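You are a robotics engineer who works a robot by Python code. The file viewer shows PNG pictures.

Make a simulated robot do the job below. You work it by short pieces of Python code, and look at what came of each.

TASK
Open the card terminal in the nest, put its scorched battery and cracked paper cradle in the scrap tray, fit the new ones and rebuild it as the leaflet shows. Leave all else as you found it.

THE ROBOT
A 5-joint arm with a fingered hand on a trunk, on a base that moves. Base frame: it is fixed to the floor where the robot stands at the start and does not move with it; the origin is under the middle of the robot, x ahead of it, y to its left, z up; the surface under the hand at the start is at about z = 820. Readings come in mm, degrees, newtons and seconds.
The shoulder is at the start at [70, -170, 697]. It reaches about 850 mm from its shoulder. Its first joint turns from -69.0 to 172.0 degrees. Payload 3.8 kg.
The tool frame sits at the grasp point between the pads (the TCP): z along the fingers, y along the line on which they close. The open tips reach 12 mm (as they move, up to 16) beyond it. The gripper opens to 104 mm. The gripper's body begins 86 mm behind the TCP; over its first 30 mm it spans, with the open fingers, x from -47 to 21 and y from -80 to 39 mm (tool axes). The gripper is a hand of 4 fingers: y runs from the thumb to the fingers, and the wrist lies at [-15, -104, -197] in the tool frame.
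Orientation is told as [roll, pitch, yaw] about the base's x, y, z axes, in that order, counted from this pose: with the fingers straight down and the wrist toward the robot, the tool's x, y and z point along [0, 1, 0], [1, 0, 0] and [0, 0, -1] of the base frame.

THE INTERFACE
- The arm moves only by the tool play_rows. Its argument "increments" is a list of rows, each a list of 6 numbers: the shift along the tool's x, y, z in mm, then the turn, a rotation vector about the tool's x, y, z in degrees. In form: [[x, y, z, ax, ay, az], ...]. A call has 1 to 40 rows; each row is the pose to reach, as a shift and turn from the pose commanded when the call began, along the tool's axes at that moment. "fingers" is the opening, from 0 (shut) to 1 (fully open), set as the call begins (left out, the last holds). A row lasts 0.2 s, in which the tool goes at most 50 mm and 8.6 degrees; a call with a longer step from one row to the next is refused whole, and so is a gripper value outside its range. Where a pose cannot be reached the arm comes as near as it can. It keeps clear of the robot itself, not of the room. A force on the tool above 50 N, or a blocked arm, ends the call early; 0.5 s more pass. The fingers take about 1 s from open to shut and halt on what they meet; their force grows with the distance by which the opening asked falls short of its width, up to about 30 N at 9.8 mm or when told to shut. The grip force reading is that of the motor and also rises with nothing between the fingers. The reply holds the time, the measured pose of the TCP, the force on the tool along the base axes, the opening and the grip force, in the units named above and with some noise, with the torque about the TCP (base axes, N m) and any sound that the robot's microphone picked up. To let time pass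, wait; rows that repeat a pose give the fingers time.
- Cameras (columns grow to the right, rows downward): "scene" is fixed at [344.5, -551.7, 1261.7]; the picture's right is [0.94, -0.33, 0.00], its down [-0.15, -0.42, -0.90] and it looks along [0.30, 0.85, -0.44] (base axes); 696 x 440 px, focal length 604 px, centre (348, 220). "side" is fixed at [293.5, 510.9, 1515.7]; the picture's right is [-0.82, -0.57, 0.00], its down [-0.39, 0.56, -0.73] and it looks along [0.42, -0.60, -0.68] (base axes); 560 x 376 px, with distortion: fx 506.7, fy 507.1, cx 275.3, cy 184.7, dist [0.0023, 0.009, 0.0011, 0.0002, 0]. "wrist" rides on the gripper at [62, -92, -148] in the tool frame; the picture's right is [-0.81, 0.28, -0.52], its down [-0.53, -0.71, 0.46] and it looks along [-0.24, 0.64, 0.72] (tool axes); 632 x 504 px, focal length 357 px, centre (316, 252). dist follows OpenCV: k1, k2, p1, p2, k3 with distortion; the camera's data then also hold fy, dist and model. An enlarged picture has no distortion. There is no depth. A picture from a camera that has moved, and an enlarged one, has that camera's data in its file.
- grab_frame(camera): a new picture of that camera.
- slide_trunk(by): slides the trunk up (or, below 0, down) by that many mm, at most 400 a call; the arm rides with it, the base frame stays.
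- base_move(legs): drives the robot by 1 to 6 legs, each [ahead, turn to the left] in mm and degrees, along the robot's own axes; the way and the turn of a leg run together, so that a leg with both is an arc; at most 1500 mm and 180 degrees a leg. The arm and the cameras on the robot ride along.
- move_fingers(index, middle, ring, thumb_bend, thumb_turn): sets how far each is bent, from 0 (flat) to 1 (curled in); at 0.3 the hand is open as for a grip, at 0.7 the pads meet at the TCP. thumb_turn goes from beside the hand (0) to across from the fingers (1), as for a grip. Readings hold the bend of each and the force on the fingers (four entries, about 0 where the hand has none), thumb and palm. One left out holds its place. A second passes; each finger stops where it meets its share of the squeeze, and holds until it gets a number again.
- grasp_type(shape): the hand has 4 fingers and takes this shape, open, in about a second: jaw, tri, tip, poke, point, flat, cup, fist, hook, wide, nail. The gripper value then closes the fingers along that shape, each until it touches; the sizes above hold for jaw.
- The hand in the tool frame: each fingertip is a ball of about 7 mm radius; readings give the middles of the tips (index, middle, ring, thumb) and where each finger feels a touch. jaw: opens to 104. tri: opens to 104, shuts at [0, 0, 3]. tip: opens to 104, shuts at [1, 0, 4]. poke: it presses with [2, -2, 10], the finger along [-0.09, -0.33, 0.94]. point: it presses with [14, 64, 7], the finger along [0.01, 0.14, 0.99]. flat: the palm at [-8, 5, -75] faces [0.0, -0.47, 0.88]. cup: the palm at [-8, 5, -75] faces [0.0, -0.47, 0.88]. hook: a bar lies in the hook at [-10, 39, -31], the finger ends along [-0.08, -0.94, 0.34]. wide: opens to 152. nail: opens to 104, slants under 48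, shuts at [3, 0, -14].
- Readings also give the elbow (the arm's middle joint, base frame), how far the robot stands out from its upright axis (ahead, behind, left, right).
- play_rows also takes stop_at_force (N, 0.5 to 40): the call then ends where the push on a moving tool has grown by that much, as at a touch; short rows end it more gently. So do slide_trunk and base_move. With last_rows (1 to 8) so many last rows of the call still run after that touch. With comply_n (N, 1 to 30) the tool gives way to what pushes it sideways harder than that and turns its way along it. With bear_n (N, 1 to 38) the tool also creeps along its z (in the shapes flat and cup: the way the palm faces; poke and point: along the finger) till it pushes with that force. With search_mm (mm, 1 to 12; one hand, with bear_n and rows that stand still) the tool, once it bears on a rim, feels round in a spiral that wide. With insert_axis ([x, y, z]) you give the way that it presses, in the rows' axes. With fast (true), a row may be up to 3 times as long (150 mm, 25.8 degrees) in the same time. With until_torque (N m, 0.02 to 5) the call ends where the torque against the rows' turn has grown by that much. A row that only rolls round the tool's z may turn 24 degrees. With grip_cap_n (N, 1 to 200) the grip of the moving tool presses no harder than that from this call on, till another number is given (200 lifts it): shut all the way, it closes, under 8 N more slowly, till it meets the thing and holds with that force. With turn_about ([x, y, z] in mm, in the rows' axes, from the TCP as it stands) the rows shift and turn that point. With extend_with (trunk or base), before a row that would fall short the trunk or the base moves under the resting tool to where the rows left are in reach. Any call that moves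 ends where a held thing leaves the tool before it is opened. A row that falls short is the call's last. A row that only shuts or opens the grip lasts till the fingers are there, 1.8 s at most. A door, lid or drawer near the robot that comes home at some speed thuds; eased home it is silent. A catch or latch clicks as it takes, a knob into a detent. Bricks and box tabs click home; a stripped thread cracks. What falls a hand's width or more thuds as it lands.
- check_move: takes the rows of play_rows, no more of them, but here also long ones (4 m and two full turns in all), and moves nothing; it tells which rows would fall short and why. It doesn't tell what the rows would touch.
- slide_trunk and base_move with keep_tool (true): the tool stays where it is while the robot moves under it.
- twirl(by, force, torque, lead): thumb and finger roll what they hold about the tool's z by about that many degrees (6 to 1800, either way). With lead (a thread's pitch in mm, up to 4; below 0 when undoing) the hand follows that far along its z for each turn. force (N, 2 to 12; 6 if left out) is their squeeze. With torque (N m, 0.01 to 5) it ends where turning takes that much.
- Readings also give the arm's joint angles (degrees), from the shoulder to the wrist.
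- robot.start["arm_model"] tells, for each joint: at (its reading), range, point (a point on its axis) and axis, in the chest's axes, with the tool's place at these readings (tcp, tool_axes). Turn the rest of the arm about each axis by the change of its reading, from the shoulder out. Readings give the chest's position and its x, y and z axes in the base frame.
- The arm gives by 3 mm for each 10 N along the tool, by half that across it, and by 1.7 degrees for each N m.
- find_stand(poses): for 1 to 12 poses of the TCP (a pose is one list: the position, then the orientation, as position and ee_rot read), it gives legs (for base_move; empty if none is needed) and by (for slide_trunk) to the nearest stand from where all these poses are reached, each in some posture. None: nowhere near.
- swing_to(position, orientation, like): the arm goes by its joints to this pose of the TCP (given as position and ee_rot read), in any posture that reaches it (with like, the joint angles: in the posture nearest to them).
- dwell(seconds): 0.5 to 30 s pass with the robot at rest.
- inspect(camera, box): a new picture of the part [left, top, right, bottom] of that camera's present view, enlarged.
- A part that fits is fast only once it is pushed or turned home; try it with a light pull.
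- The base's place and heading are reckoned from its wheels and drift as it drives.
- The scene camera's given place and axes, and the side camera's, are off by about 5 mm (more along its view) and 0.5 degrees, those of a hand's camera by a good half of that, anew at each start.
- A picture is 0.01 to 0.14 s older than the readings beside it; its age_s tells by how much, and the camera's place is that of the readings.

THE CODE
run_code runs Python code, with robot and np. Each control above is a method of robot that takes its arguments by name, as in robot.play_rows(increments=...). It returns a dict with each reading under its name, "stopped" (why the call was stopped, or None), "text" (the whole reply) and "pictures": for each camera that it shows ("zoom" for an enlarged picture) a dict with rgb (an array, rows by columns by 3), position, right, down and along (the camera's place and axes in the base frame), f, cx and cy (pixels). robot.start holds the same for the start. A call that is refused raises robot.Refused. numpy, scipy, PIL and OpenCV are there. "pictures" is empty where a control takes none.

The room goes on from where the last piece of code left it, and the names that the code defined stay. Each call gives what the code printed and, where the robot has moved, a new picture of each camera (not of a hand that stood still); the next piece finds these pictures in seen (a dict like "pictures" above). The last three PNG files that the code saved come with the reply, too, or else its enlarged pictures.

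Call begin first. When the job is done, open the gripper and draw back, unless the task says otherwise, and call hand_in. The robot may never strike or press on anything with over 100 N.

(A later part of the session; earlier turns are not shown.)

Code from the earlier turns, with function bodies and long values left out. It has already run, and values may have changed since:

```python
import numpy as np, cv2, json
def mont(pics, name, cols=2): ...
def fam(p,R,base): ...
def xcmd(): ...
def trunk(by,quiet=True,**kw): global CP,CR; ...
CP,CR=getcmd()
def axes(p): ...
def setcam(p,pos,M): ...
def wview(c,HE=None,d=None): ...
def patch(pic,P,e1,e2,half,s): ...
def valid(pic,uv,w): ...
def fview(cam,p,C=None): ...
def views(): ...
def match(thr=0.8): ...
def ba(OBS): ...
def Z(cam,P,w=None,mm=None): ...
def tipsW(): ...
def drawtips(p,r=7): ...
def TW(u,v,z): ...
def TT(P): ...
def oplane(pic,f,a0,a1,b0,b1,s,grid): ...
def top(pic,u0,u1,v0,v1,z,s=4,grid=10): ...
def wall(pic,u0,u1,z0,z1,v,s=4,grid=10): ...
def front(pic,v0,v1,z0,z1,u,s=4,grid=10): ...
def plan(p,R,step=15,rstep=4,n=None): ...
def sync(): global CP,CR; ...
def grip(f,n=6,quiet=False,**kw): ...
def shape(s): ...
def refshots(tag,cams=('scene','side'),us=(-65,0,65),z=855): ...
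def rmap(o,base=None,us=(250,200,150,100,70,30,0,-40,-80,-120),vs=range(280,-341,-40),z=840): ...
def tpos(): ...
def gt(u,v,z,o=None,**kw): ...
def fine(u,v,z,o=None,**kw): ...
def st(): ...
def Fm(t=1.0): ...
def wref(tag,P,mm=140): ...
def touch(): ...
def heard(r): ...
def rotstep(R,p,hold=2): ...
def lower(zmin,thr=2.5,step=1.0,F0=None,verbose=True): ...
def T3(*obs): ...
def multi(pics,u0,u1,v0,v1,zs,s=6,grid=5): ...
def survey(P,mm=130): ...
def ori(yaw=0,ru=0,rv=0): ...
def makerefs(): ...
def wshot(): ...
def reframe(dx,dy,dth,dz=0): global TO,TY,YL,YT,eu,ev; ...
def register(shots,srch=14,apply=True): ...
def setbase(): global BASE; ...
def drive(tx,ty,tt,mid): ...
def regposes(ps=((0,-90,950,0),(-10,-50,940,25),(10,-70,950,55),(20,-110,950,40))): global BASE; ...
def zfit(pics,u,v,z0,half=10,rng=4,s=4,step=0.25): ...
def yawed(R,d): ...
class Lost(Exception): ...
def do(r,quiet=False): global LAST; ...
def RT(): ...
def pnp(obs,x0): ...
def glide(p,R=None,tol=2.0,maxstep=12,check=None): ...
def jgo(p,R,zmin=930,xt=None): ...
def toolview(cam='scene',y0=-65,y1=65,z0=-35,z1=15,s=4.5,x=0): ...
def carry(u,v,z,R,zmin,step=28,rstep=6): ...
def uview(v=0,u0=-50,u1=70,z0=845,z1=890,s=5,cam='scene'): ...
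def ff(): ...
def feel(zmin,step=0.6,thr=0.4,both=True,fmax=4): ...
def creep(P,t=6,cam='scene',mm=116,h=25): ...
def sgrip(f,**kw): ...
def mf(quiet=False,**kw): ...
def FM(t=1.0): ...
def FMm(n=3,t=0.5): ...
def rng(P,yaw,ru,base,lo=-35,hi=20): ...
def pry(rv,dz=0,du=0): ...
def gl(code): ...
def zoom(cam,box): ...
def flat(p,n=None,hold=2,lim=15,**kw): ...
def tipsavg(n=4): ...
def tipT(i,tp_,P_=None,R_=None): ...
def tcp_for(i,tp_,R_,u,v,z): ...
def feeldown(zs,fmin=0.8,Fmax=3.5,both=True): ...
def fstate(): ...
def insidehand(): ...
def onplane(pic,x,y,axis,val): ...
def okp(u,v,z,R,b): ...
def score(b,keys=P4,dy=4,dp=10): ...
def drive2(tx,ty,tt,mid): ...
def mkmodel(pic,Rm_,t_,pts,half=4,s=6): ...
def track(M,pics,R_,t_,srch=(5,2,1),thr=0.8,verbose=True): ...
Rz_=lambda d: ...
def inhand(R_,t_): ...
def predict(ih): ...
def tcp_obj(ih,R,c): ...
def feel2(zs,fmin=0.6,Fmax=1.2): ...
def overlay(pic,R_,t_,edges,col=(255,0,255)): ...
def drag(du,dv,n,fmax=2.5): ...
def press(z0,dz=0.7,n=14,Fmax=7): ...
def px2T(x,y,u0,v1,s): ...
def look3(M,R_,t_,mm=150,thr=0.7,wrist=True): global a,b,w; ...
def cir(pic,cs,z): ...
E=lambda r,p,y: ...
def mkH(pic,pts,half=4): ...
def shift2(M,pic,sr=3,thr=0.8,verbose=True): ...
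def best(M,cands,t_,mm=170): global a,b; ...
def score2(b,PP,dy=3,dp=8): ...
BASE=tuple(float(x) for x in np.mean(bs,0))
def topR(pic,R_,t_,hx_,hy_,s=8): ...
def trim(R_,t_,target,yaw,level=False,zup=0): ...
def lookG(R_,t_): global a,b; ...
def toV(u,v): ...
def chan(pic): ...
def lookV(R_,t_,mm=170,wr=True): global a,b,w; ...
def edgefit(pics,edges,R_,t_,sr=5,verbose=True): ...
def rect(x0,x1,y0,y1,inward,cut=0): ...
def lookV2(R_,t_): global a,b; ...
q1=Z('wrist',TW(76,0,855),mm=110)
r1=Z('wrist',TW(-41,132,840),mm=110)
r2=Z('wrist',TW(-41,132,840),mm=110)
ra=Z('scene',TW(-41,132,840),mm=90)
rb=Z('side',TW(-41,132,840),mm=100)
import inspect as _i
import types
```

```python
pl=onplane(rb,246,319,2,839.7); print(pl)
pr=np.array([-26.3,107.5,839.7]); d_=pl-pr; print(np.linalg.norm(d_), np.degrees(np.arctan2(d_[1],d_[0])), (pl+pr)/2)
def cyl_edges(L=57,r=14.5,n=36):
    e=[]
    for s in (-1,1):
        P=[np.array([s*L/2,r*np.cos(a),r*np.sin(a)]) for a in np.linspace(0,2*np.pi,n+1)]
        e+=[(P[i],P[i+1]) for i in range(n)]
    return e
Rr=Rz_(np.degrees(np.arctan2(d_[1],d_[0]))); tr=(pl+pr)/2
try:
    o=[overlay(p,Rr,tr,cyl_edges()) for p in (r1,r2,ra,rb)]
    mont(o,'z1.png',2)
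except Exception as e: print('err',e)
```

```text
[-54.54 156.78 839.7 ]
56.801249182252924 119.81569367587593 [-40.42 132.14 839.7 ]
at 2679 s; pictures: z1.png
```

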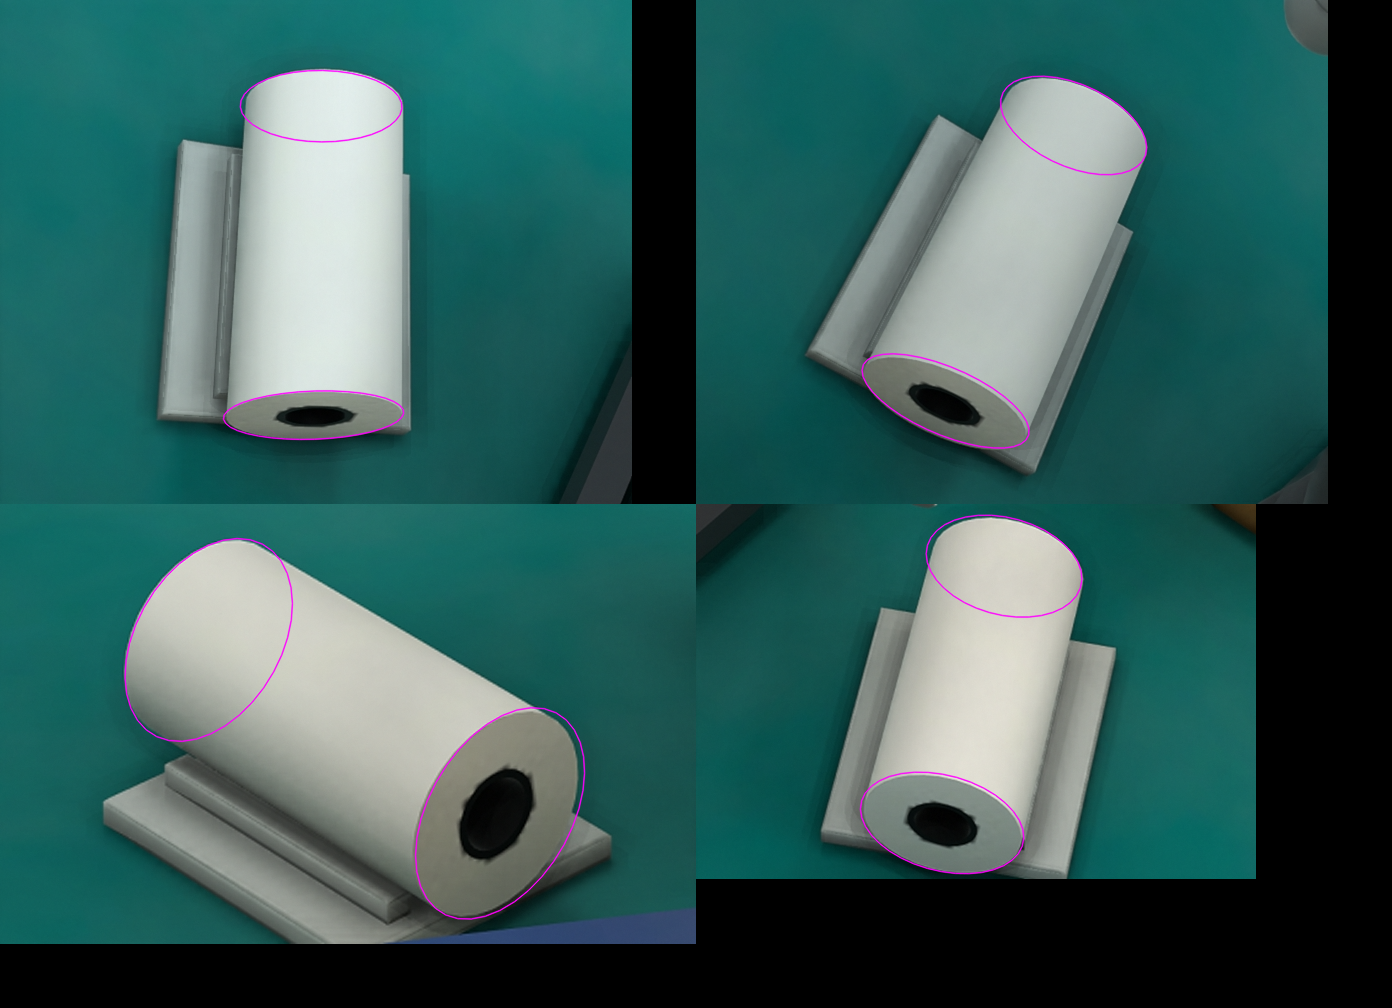

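```python
tp=tipsavg(2); print(tp)
a=Z('scene',TW(72,0,855),mm=110); b=Z('side',TW(72,0,855),mm=120)
mont([q1,a,b,top(b,72,0,856,45,45,5) if False else b],'z1.png',2)
```

```text
[[  0.7  43.6   3.8]
 [ -8.9  -4.  -47.3]
 [-25.2  -6.8 -54.5]
 [  0.3 -44.    3.3]]
at 2679 s; pictures: scene, wrist, side, z1.png
```

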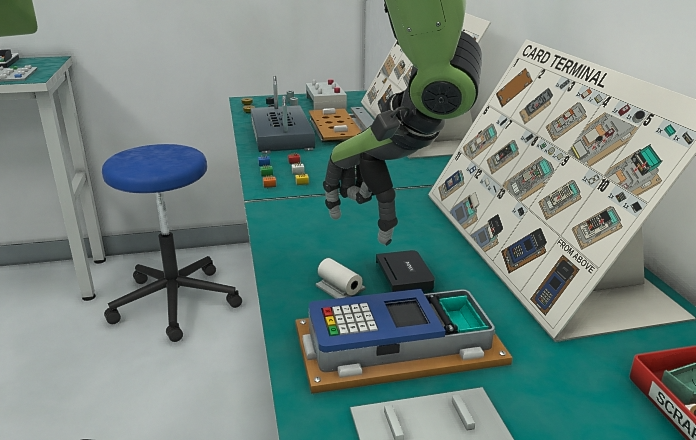

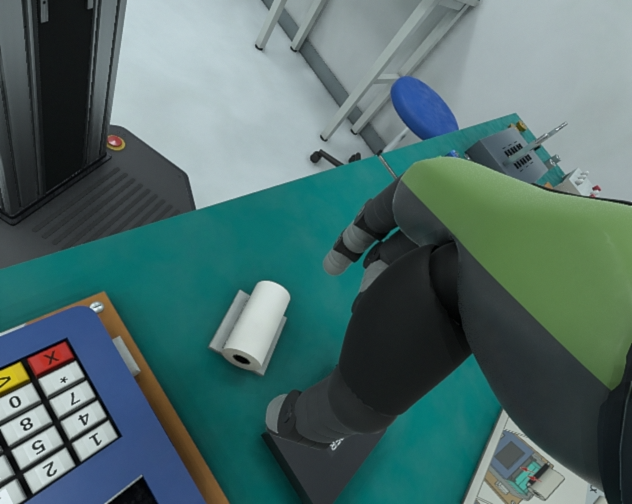

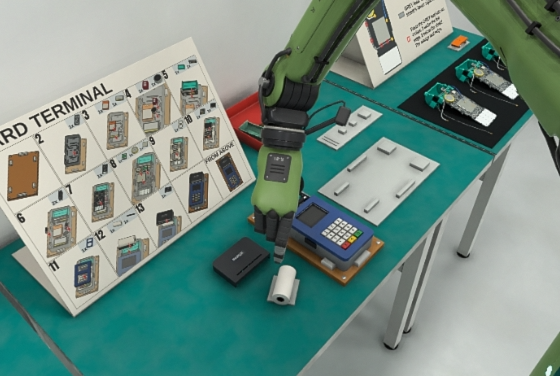

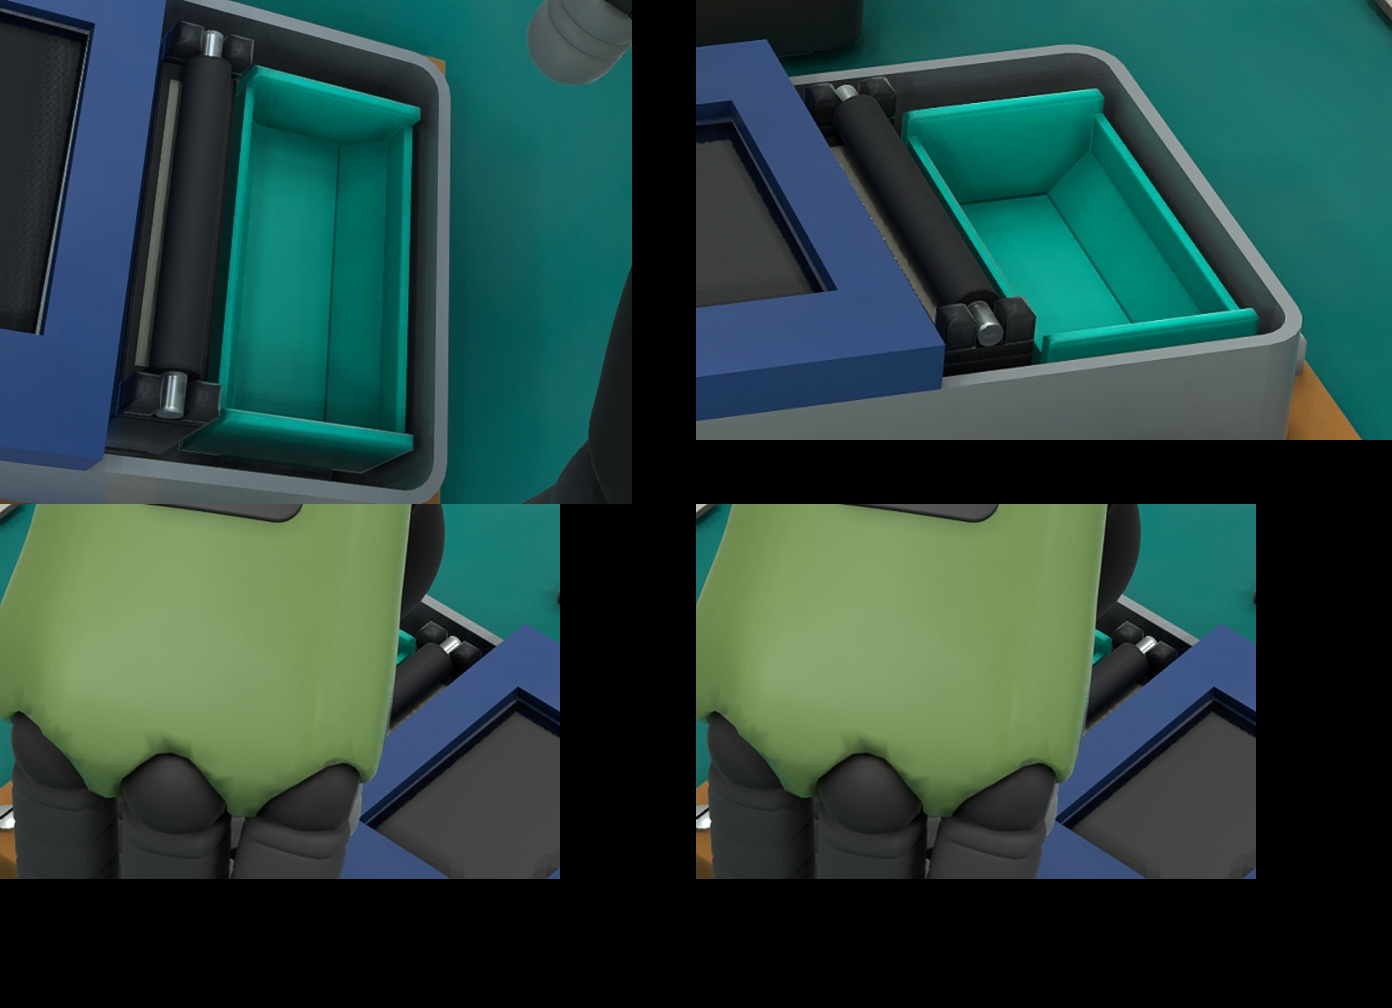

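```python
Rg=ori(119.8)
print(fam(TW(-40.4,132.1,851),Rg,BASE) if False else '')
fine(-40.4,132.1,885,Rg,zmin=880)
st()
fine(-40.4,132.1,862,Rg,zmin=858)
tp=tipsavg(2); print(tipT(0,tp),tipT(3,tp))
a=Z('scene',TW(-40.4,132.1,850),mm=120); b=Z('side',TW(-40.4,132.1,850),mm=120); w=Z('wrist',TW(-40.4,132.1,850),mm=120)
mont([a,b,w],'z1.png',2)
```

```text
T cmd [-40.4  132.36 885.15] [  0.05   0.03 113.63] read [-40.46 132.25 885.3 ] [0.0, 0.0, 114.0] F [1.0, 0.6, -1.2] w 69.6 
T cmd [-40.4  132.36 885.15] [  0.05   0.03 113.63] read [-40.46 132.25 885.3 ] [0.0, 0.0, 114.0] F [1.0, 0.6, -1.2] w 69.6 
T cmd [-40.35 132.1  861.97] [ -0.03  -0.01 113.64] read [-39.1  130.89 861.5 ] [0.0, 0.0, 114.0] F [-0.1, 0.5, -1.2] w 69.6 
[-62.62 169.58 858.18] [-18.74  93.77 858.66]
at 2683 s; pictures: scene, wrist, side, z1.png
```

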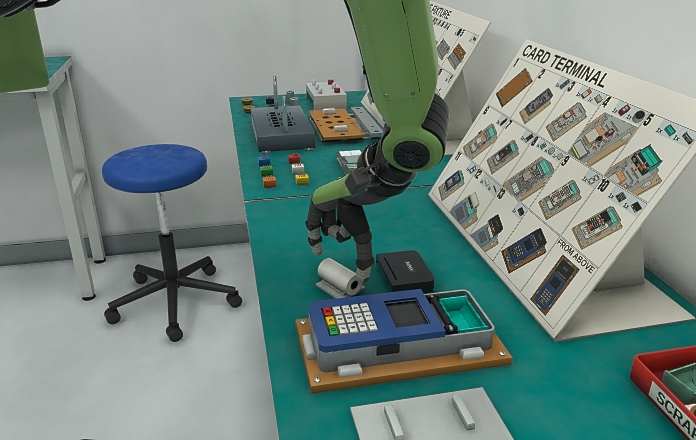

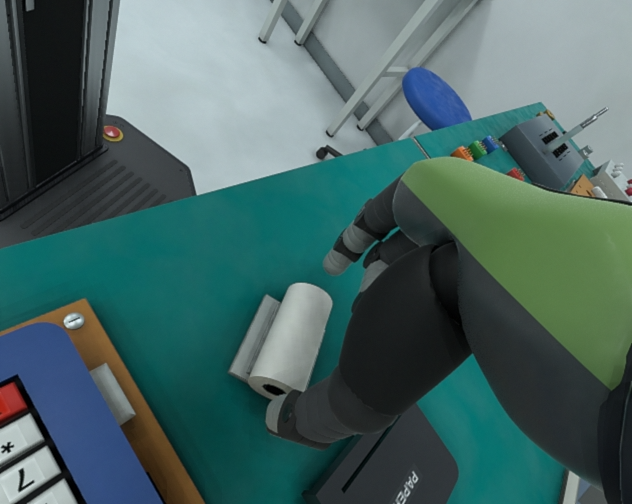

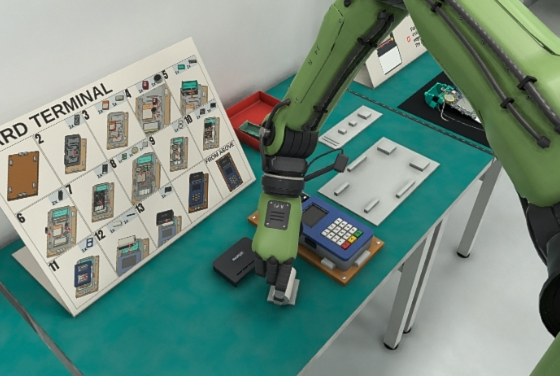

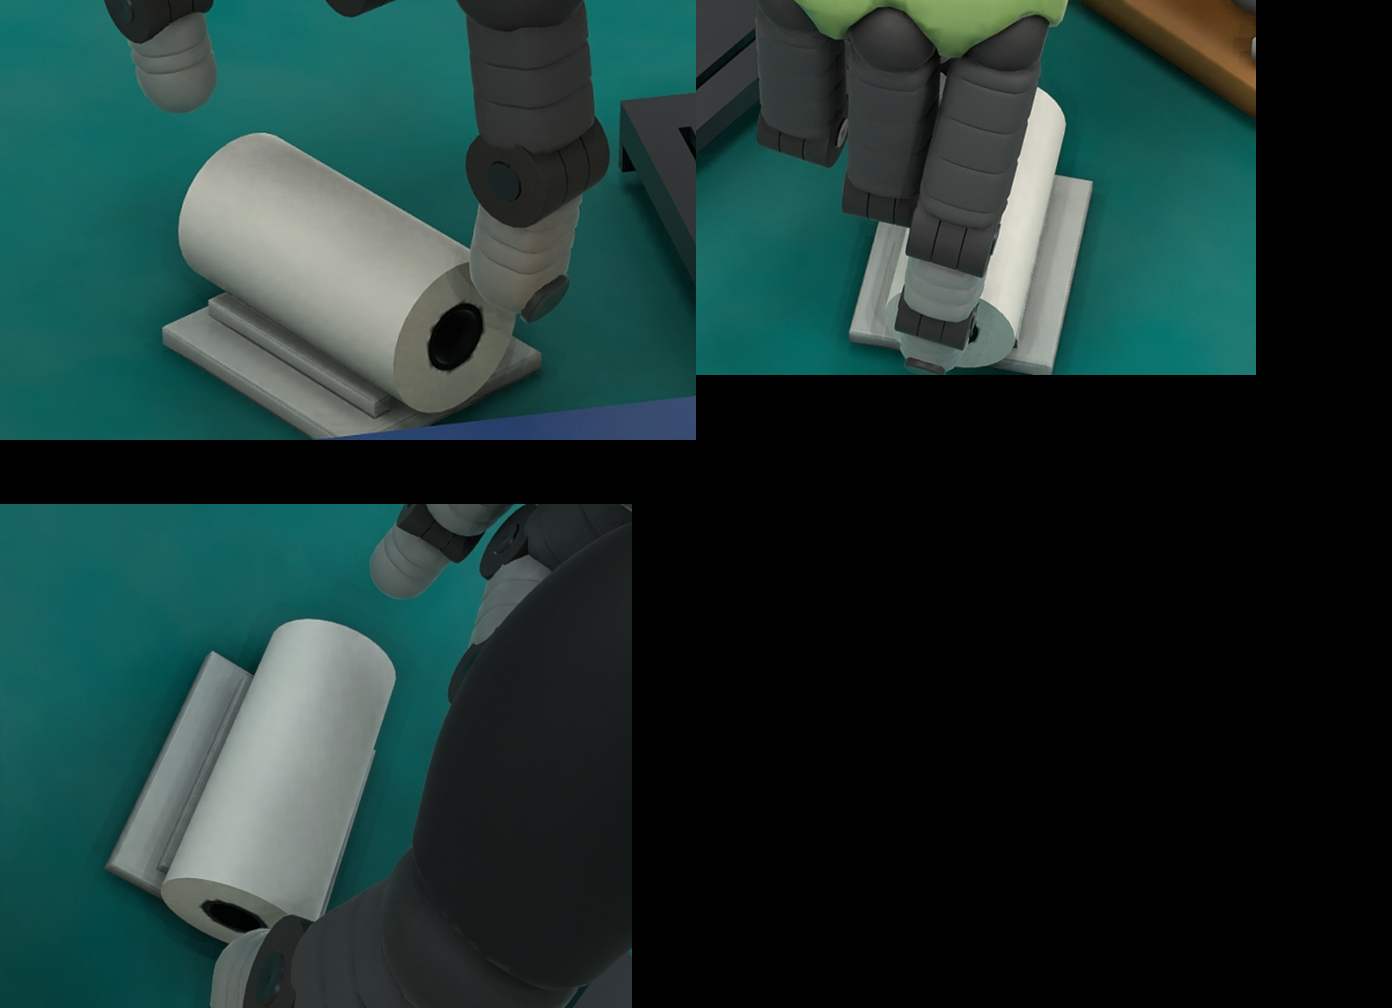

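```python
trunk(851-CP[2]); st()
grip(0.6,n=3)
grip(0,n=10,grip_cap_n=5); st(); print(ff(),touch())
tp=tipsavg(2); print(tp); print(tipT(0,tp),tipT(3,tp))
a=Z('scene',TW(-40.4,132.1,845),mm=110); b=Z('side',TW(-40.4,132.1,845),mm=120); w=Z('wrist',TW(-40.4,132.1,845),mm=120)
mont([overlay(p,Rr,tr,cyl_edges(r=14)) for p in (a,b,w)],'z1.png',2)
```

```text
T cmd [-40.35 132.1  851.  ] [ -0.03  -0.01 113.64] read [-41.15 131.17 851.  ] [0.0, -0.1, 113.8] F [0.7, -0.1, 0.3] w 69.6 
w 64.6 f 0.1 [0.0, 0.1, 0.1, 0.1, 0.0, 0.1] tips [[0.3, 39.5, 4.5], [-8.9, -4.0, -47.3], [-25.2, -6.8, -54.5], [0.1, -39.3, 2.8]] F [-1.1, 0.3, -0.6]
w 52.6 f 5.0 [4.6, 0.1, 0.0, 0.0, 4.7, 0.0] tips [[0.5, 32.7, 4.8], [-9.2, -3.2, -56.4], [-25.0, -5.4, -64.0], [0.1, -34.1, 2.9]] F [0.1, -0.6, 0.3]
T cmd [-40.35 132.1  851.  ] [ -0.03  -0.01 113.64] read [-41.11 130.87 850.7 ] [0.0, -0.1, 113.8] F [0.1, -0.6, 0.3] w 52.6 
[4.6 0.1 0.  4.7]  [[0.5, 28.4, 3.9], -, -, [0.7, -28.8, 3.5]]
[[  0.5  32.7   4.8]
 [ -9.2  -3.2 -56.4]
 [-25.   -5.4 -64. ]
 [  0.1 -34.1   2.9]]
[-57.03 160.22 846.21] [-23.48 102.46 848.09]
at 2689 s; pictures: scene, wrist, side, z1.png
```

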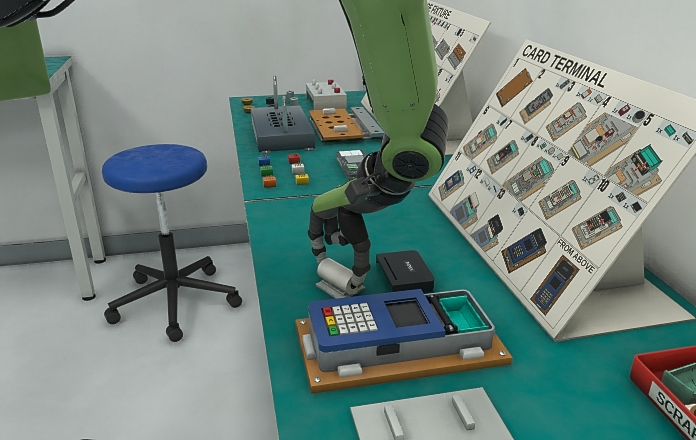

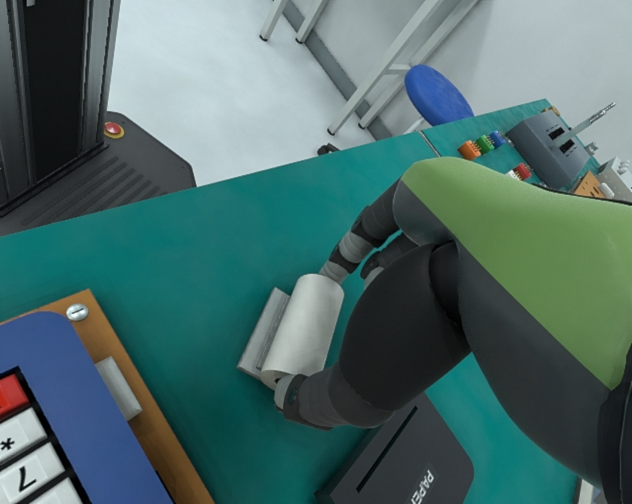

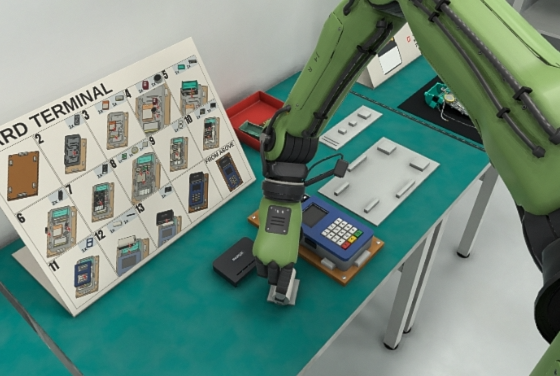

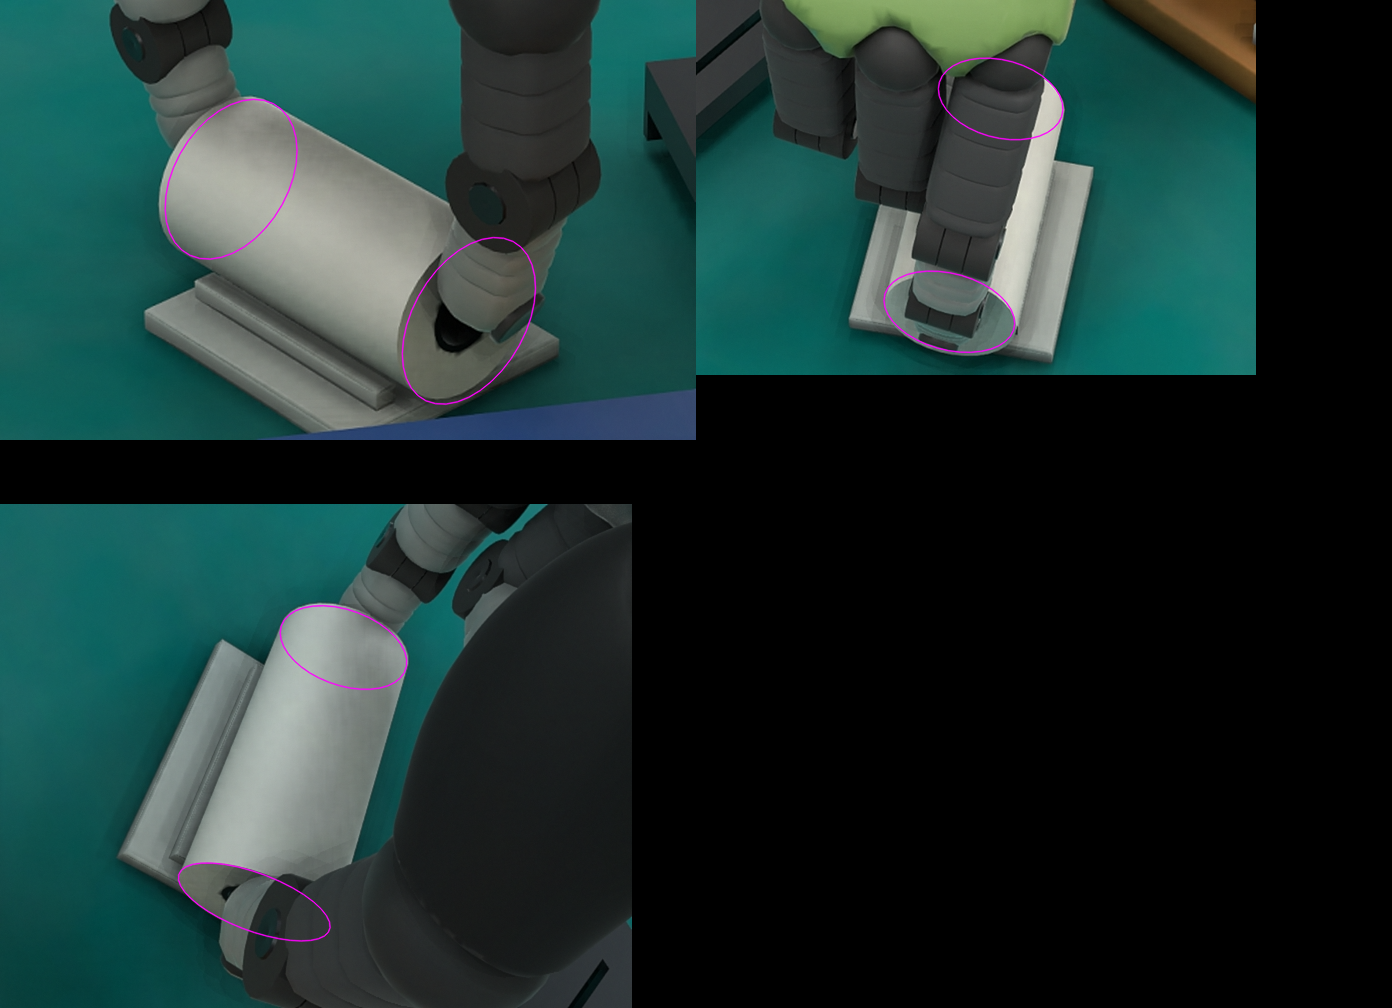

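```python
ihR=inhand(Rr,tr+np.array([-0.3,0.5,0]))
trunk(4); print(ff(),touch())
trunk(8); print(ff(),touch())
do(robot.dwell(seconds=1.0),True); print(ff(),touch())
Rp,tp_=predict(ihR)
a=Z('scene',TW(*tp_),mm=110); b=Z('side',TW(*tp_),mm=120); w=Z('wrist',TW(*tp_),mm=120)
mont([overlay(p,Rp,tp_,cyl_edges(r=14)) for p in (a,b,w)],'z1.png',2)
```

```text
[4.7 0.1 0.  4.7]  [[0.2, 28.5, 3.6], -, -, [-0.1, -29.4, 2.9]]
[4.7 0.  0.  4.7]  [[-0.3, 27.9, 4.0], -, -, [0.0, -28.3, 3.2]]
[4.6 0.1 0.  4.5]  [[-0.3, 27.8, 3.7], -, -, [0.4, -28.8, 3.6]]
at 2691 s; pictures: scene, wrist, side, z1.png
```

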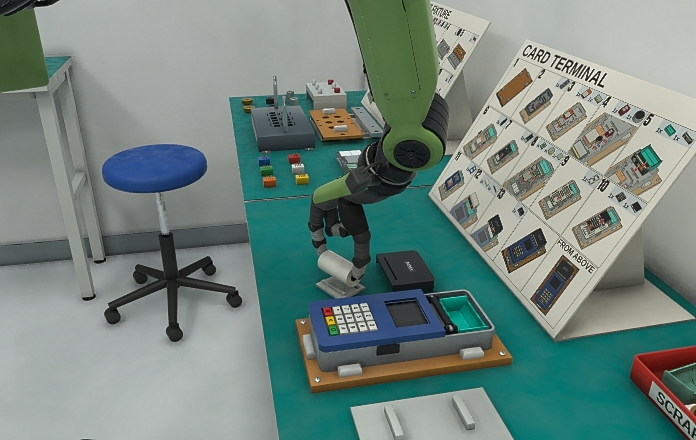

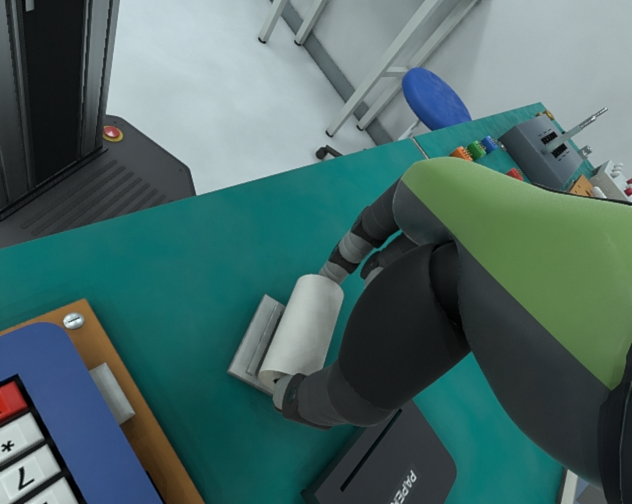

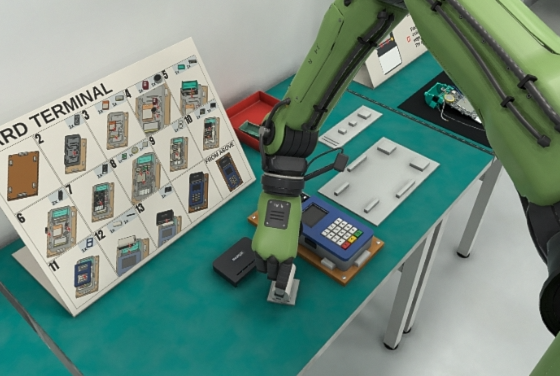

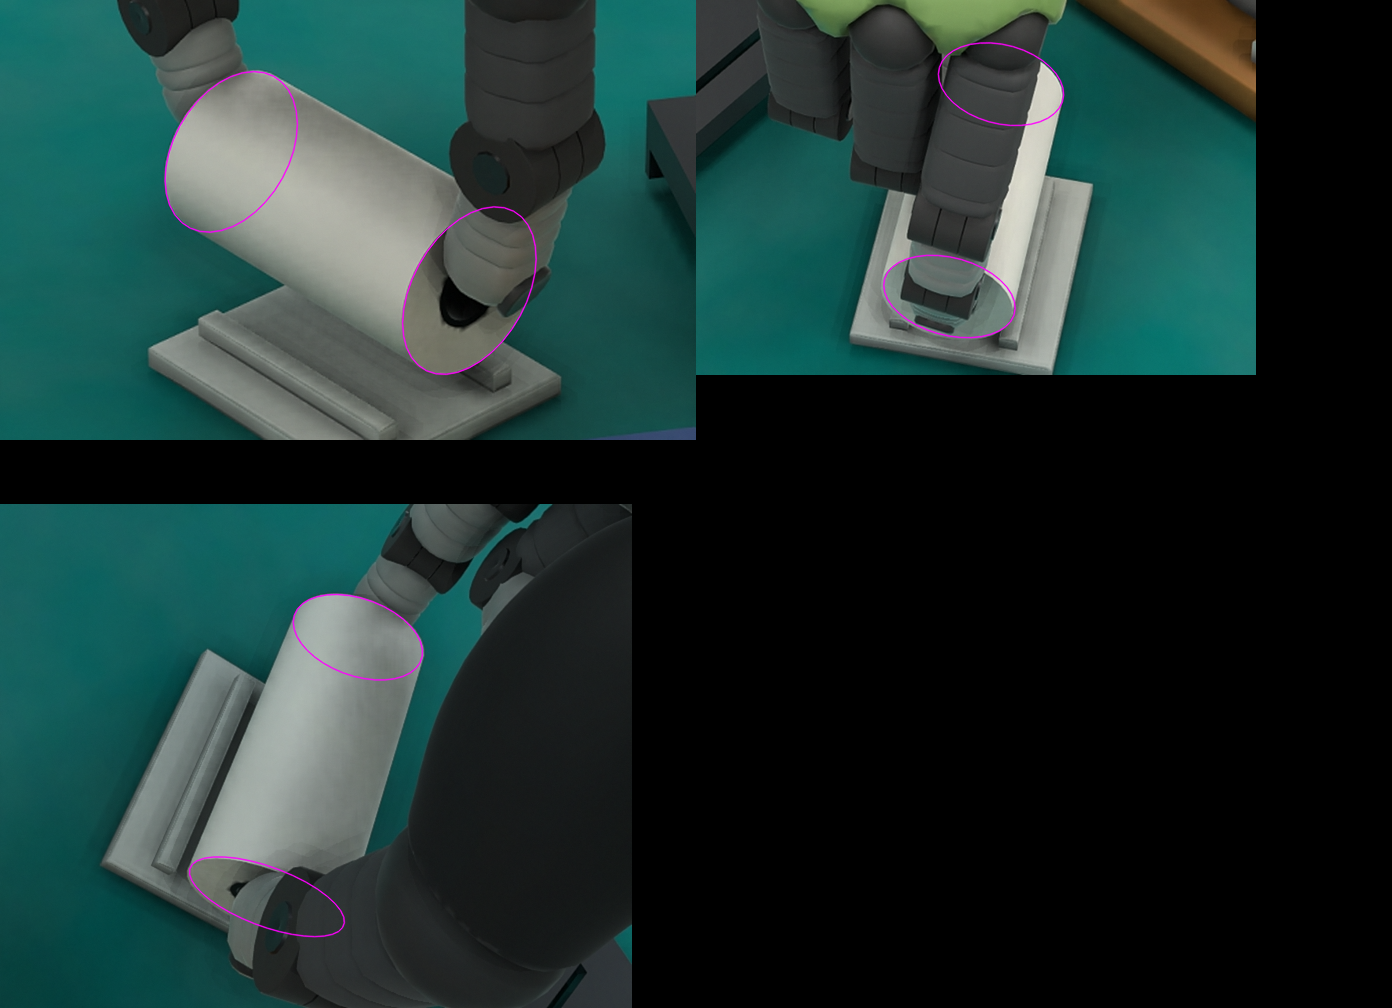

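```python
trunk(902-CP[2]); print(ff(),touch())
R90=ori(90)
tgt=tcp_obj(ihR,R90,[76.7,0.3,890]); print(tgt)
carry(tgt[0],tgt[1],902,R90,898,step=10,rstep=3.5)
st(); print(ff(),touch())
Rp,tp_=predict(ihR); print(tp_)
a=Z('scene',TW(76,0,872),mm=120); b=Z('side',TW(76,0,872),mm=130); w=Z('wrist',TW(76,0,875),mm=130)
mont([overlay(p,Rp,tp_,cyl_edges(r=14)) for p in (a,b,w)],'z1.png',2)
```

```text
[4.5 0.  0.  4.5]  [[-0.1, 28.7, 3.6], -, -, [-0.2, -28.7, 3.2]]
[ 76.76  -0.36 901.3 ]
carried in 5.6 s  [[-0.2, 28.4, 4.2], -, -, [0.9, -28.7, 2.7]] 52.1
T cmd [ 76.76  -0.36 902.  ] [ 0.    0.   83.83] read [ 77.32  -0.87 902.  ] [0.3, 0.1, 84.0] F [0.2, 1.2, -0.3] w 52.1 
[4.4 0.  0.  4.5]  [[-0.2, 28.4, 4.2], -, -, [0.9, -28.7, 2.7]]
[ 76.7   0.3 890.7]
at 2698 s; pictures: scene, wrist, side, z1.png
```

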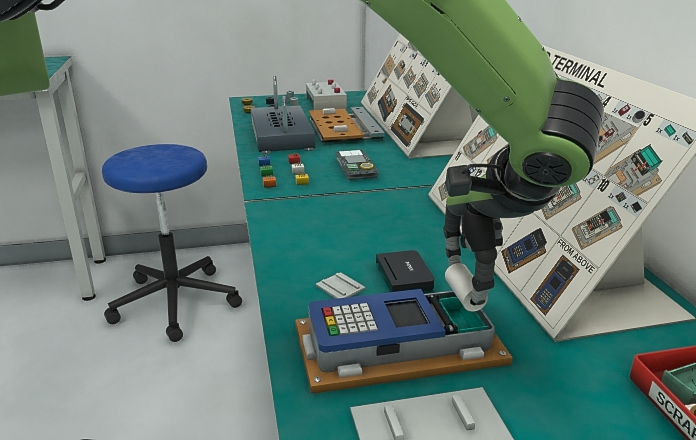

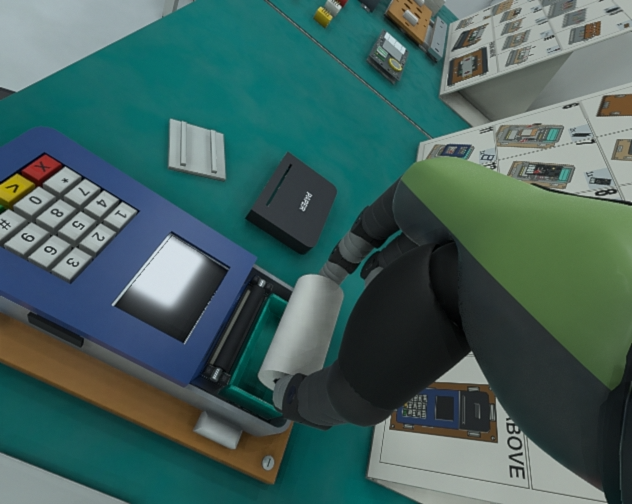

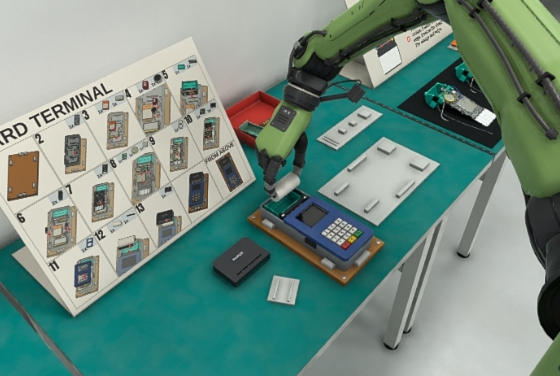

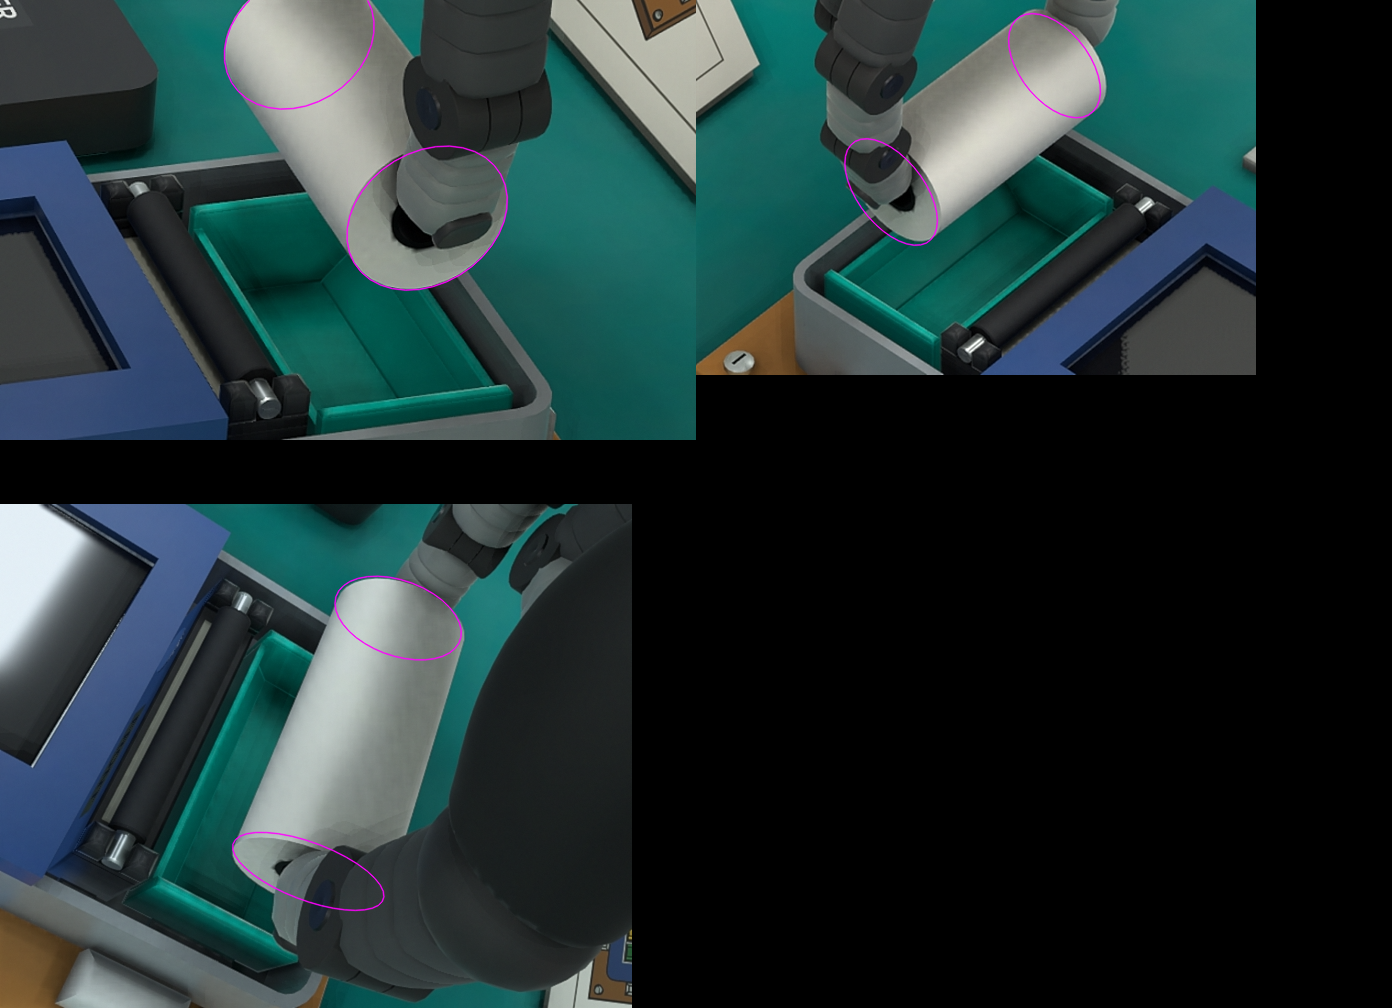

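```python
trunk(883-CP[2]); print(ff(),touch())
Rp,tp_=predict(ihR); print(tp_)
def crad_edges(cu=76.9,cv=0.5):
    e=[]
    for s in (-1,1):
        for vv in (29.8,31.8):
            e.append((np.array([cu-17,cv+s*vv,856.]),np.array([cu+17,cv+s*vv,856.])))
    return e
a=Z('scene',TW(76,0,865),mm=100); b=Z('side',TW(76,0,865),mm=110); w=Z('wrist',TW(76,0,865),mm=120)
mont([overlay(overlay(p,Rp,tp_,cyl_edges(r=14)),np.eye(3),np.zeros(3),crad_edges(),col=(255,255,0)) for p in (a,b,w)],'z1.png',2)
```

```text
[4.8 0.  0.  4.8]  [[0.2, 28.1, 3.6], -, -, [-1.2, -29.4, 2.2]]
[ 76.7   0.3 871.7]
at 2699 s; pictures: scene, wrist, side, z1.png
```

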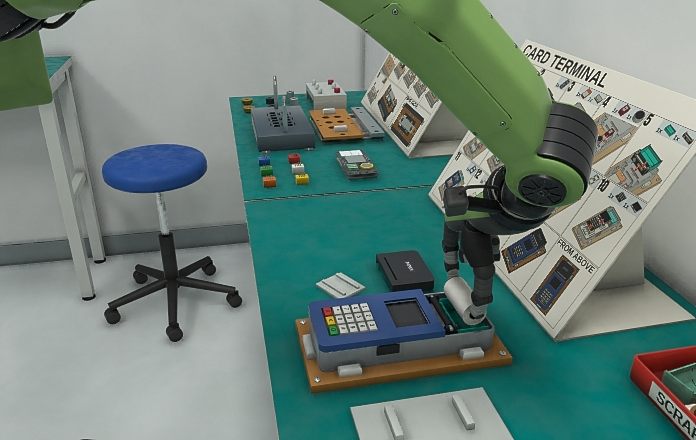

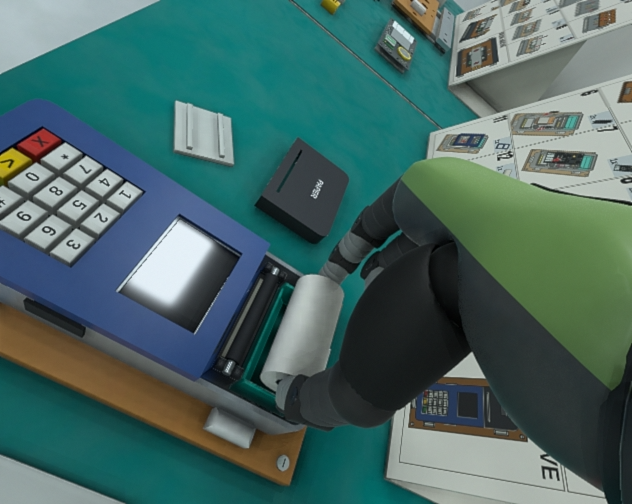

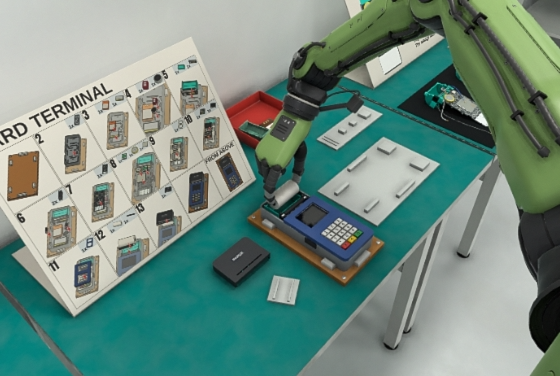

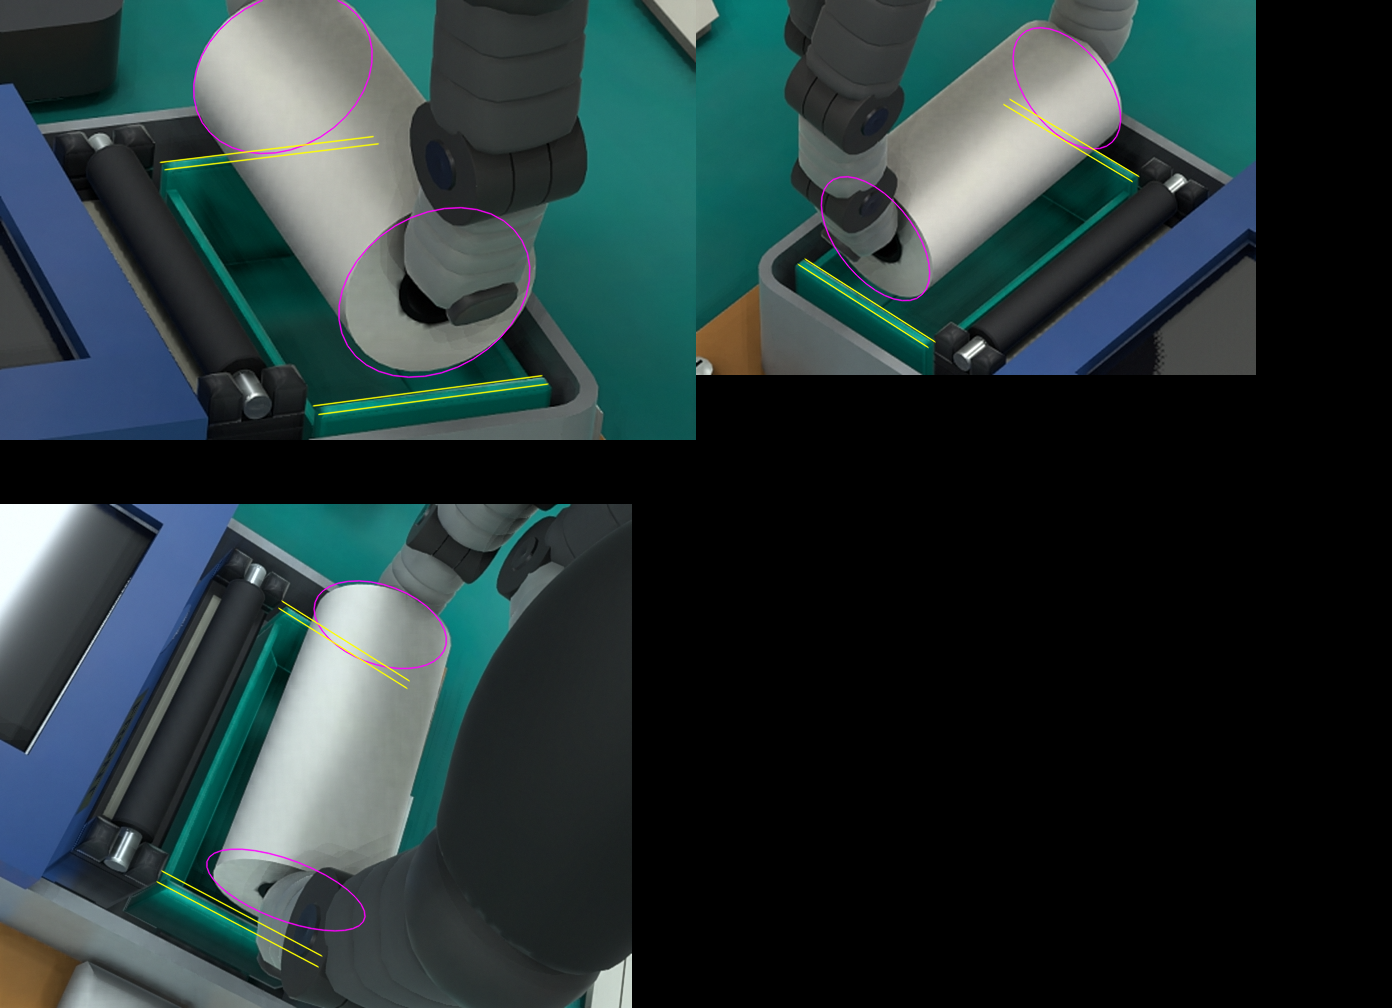

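```python
p=TT(CP); flat(TW(p[0]-0.2,p[1]+0.6,p[2])); st()
feeldown([881.5,880.3,879,877.5,875,872,869,867,866,865,864.2,863.4,862.6,861.9],fmin=0.9,Fmax=3.0)
Rp,tp_=predict(ihR); print(tp_)
a=Z('scene',TW(76,0,858),mm=100); b=Z('side',TW(76,0,858),mm=110); w=Z('wrist',TW(76,0,858),mm=120)
mont([overlay(p,Rp,tp_,cyl_edges(r=14)) for p in (a,b,w)],'z1.png',2)
```

```text
T cmd [ 76.56   0.24 883.  ] [ 0.  0. 84.] read [ 76.09  -0.6  881.5 ] [0.2, 0.1, 84.0] F [0.2, 0.3, 0.0] w 52.7 
881.5 [5.1 0.1 0.  5. ]  [[0.1, 28.1, 3.6], -, -, [0.9, -29.2, 3.5]] [-0.19 -0.35  0.16] []
[ 76.5   0.9 870.2]
at 2701 s; pictures: scene, wrist, side, z1.png
```

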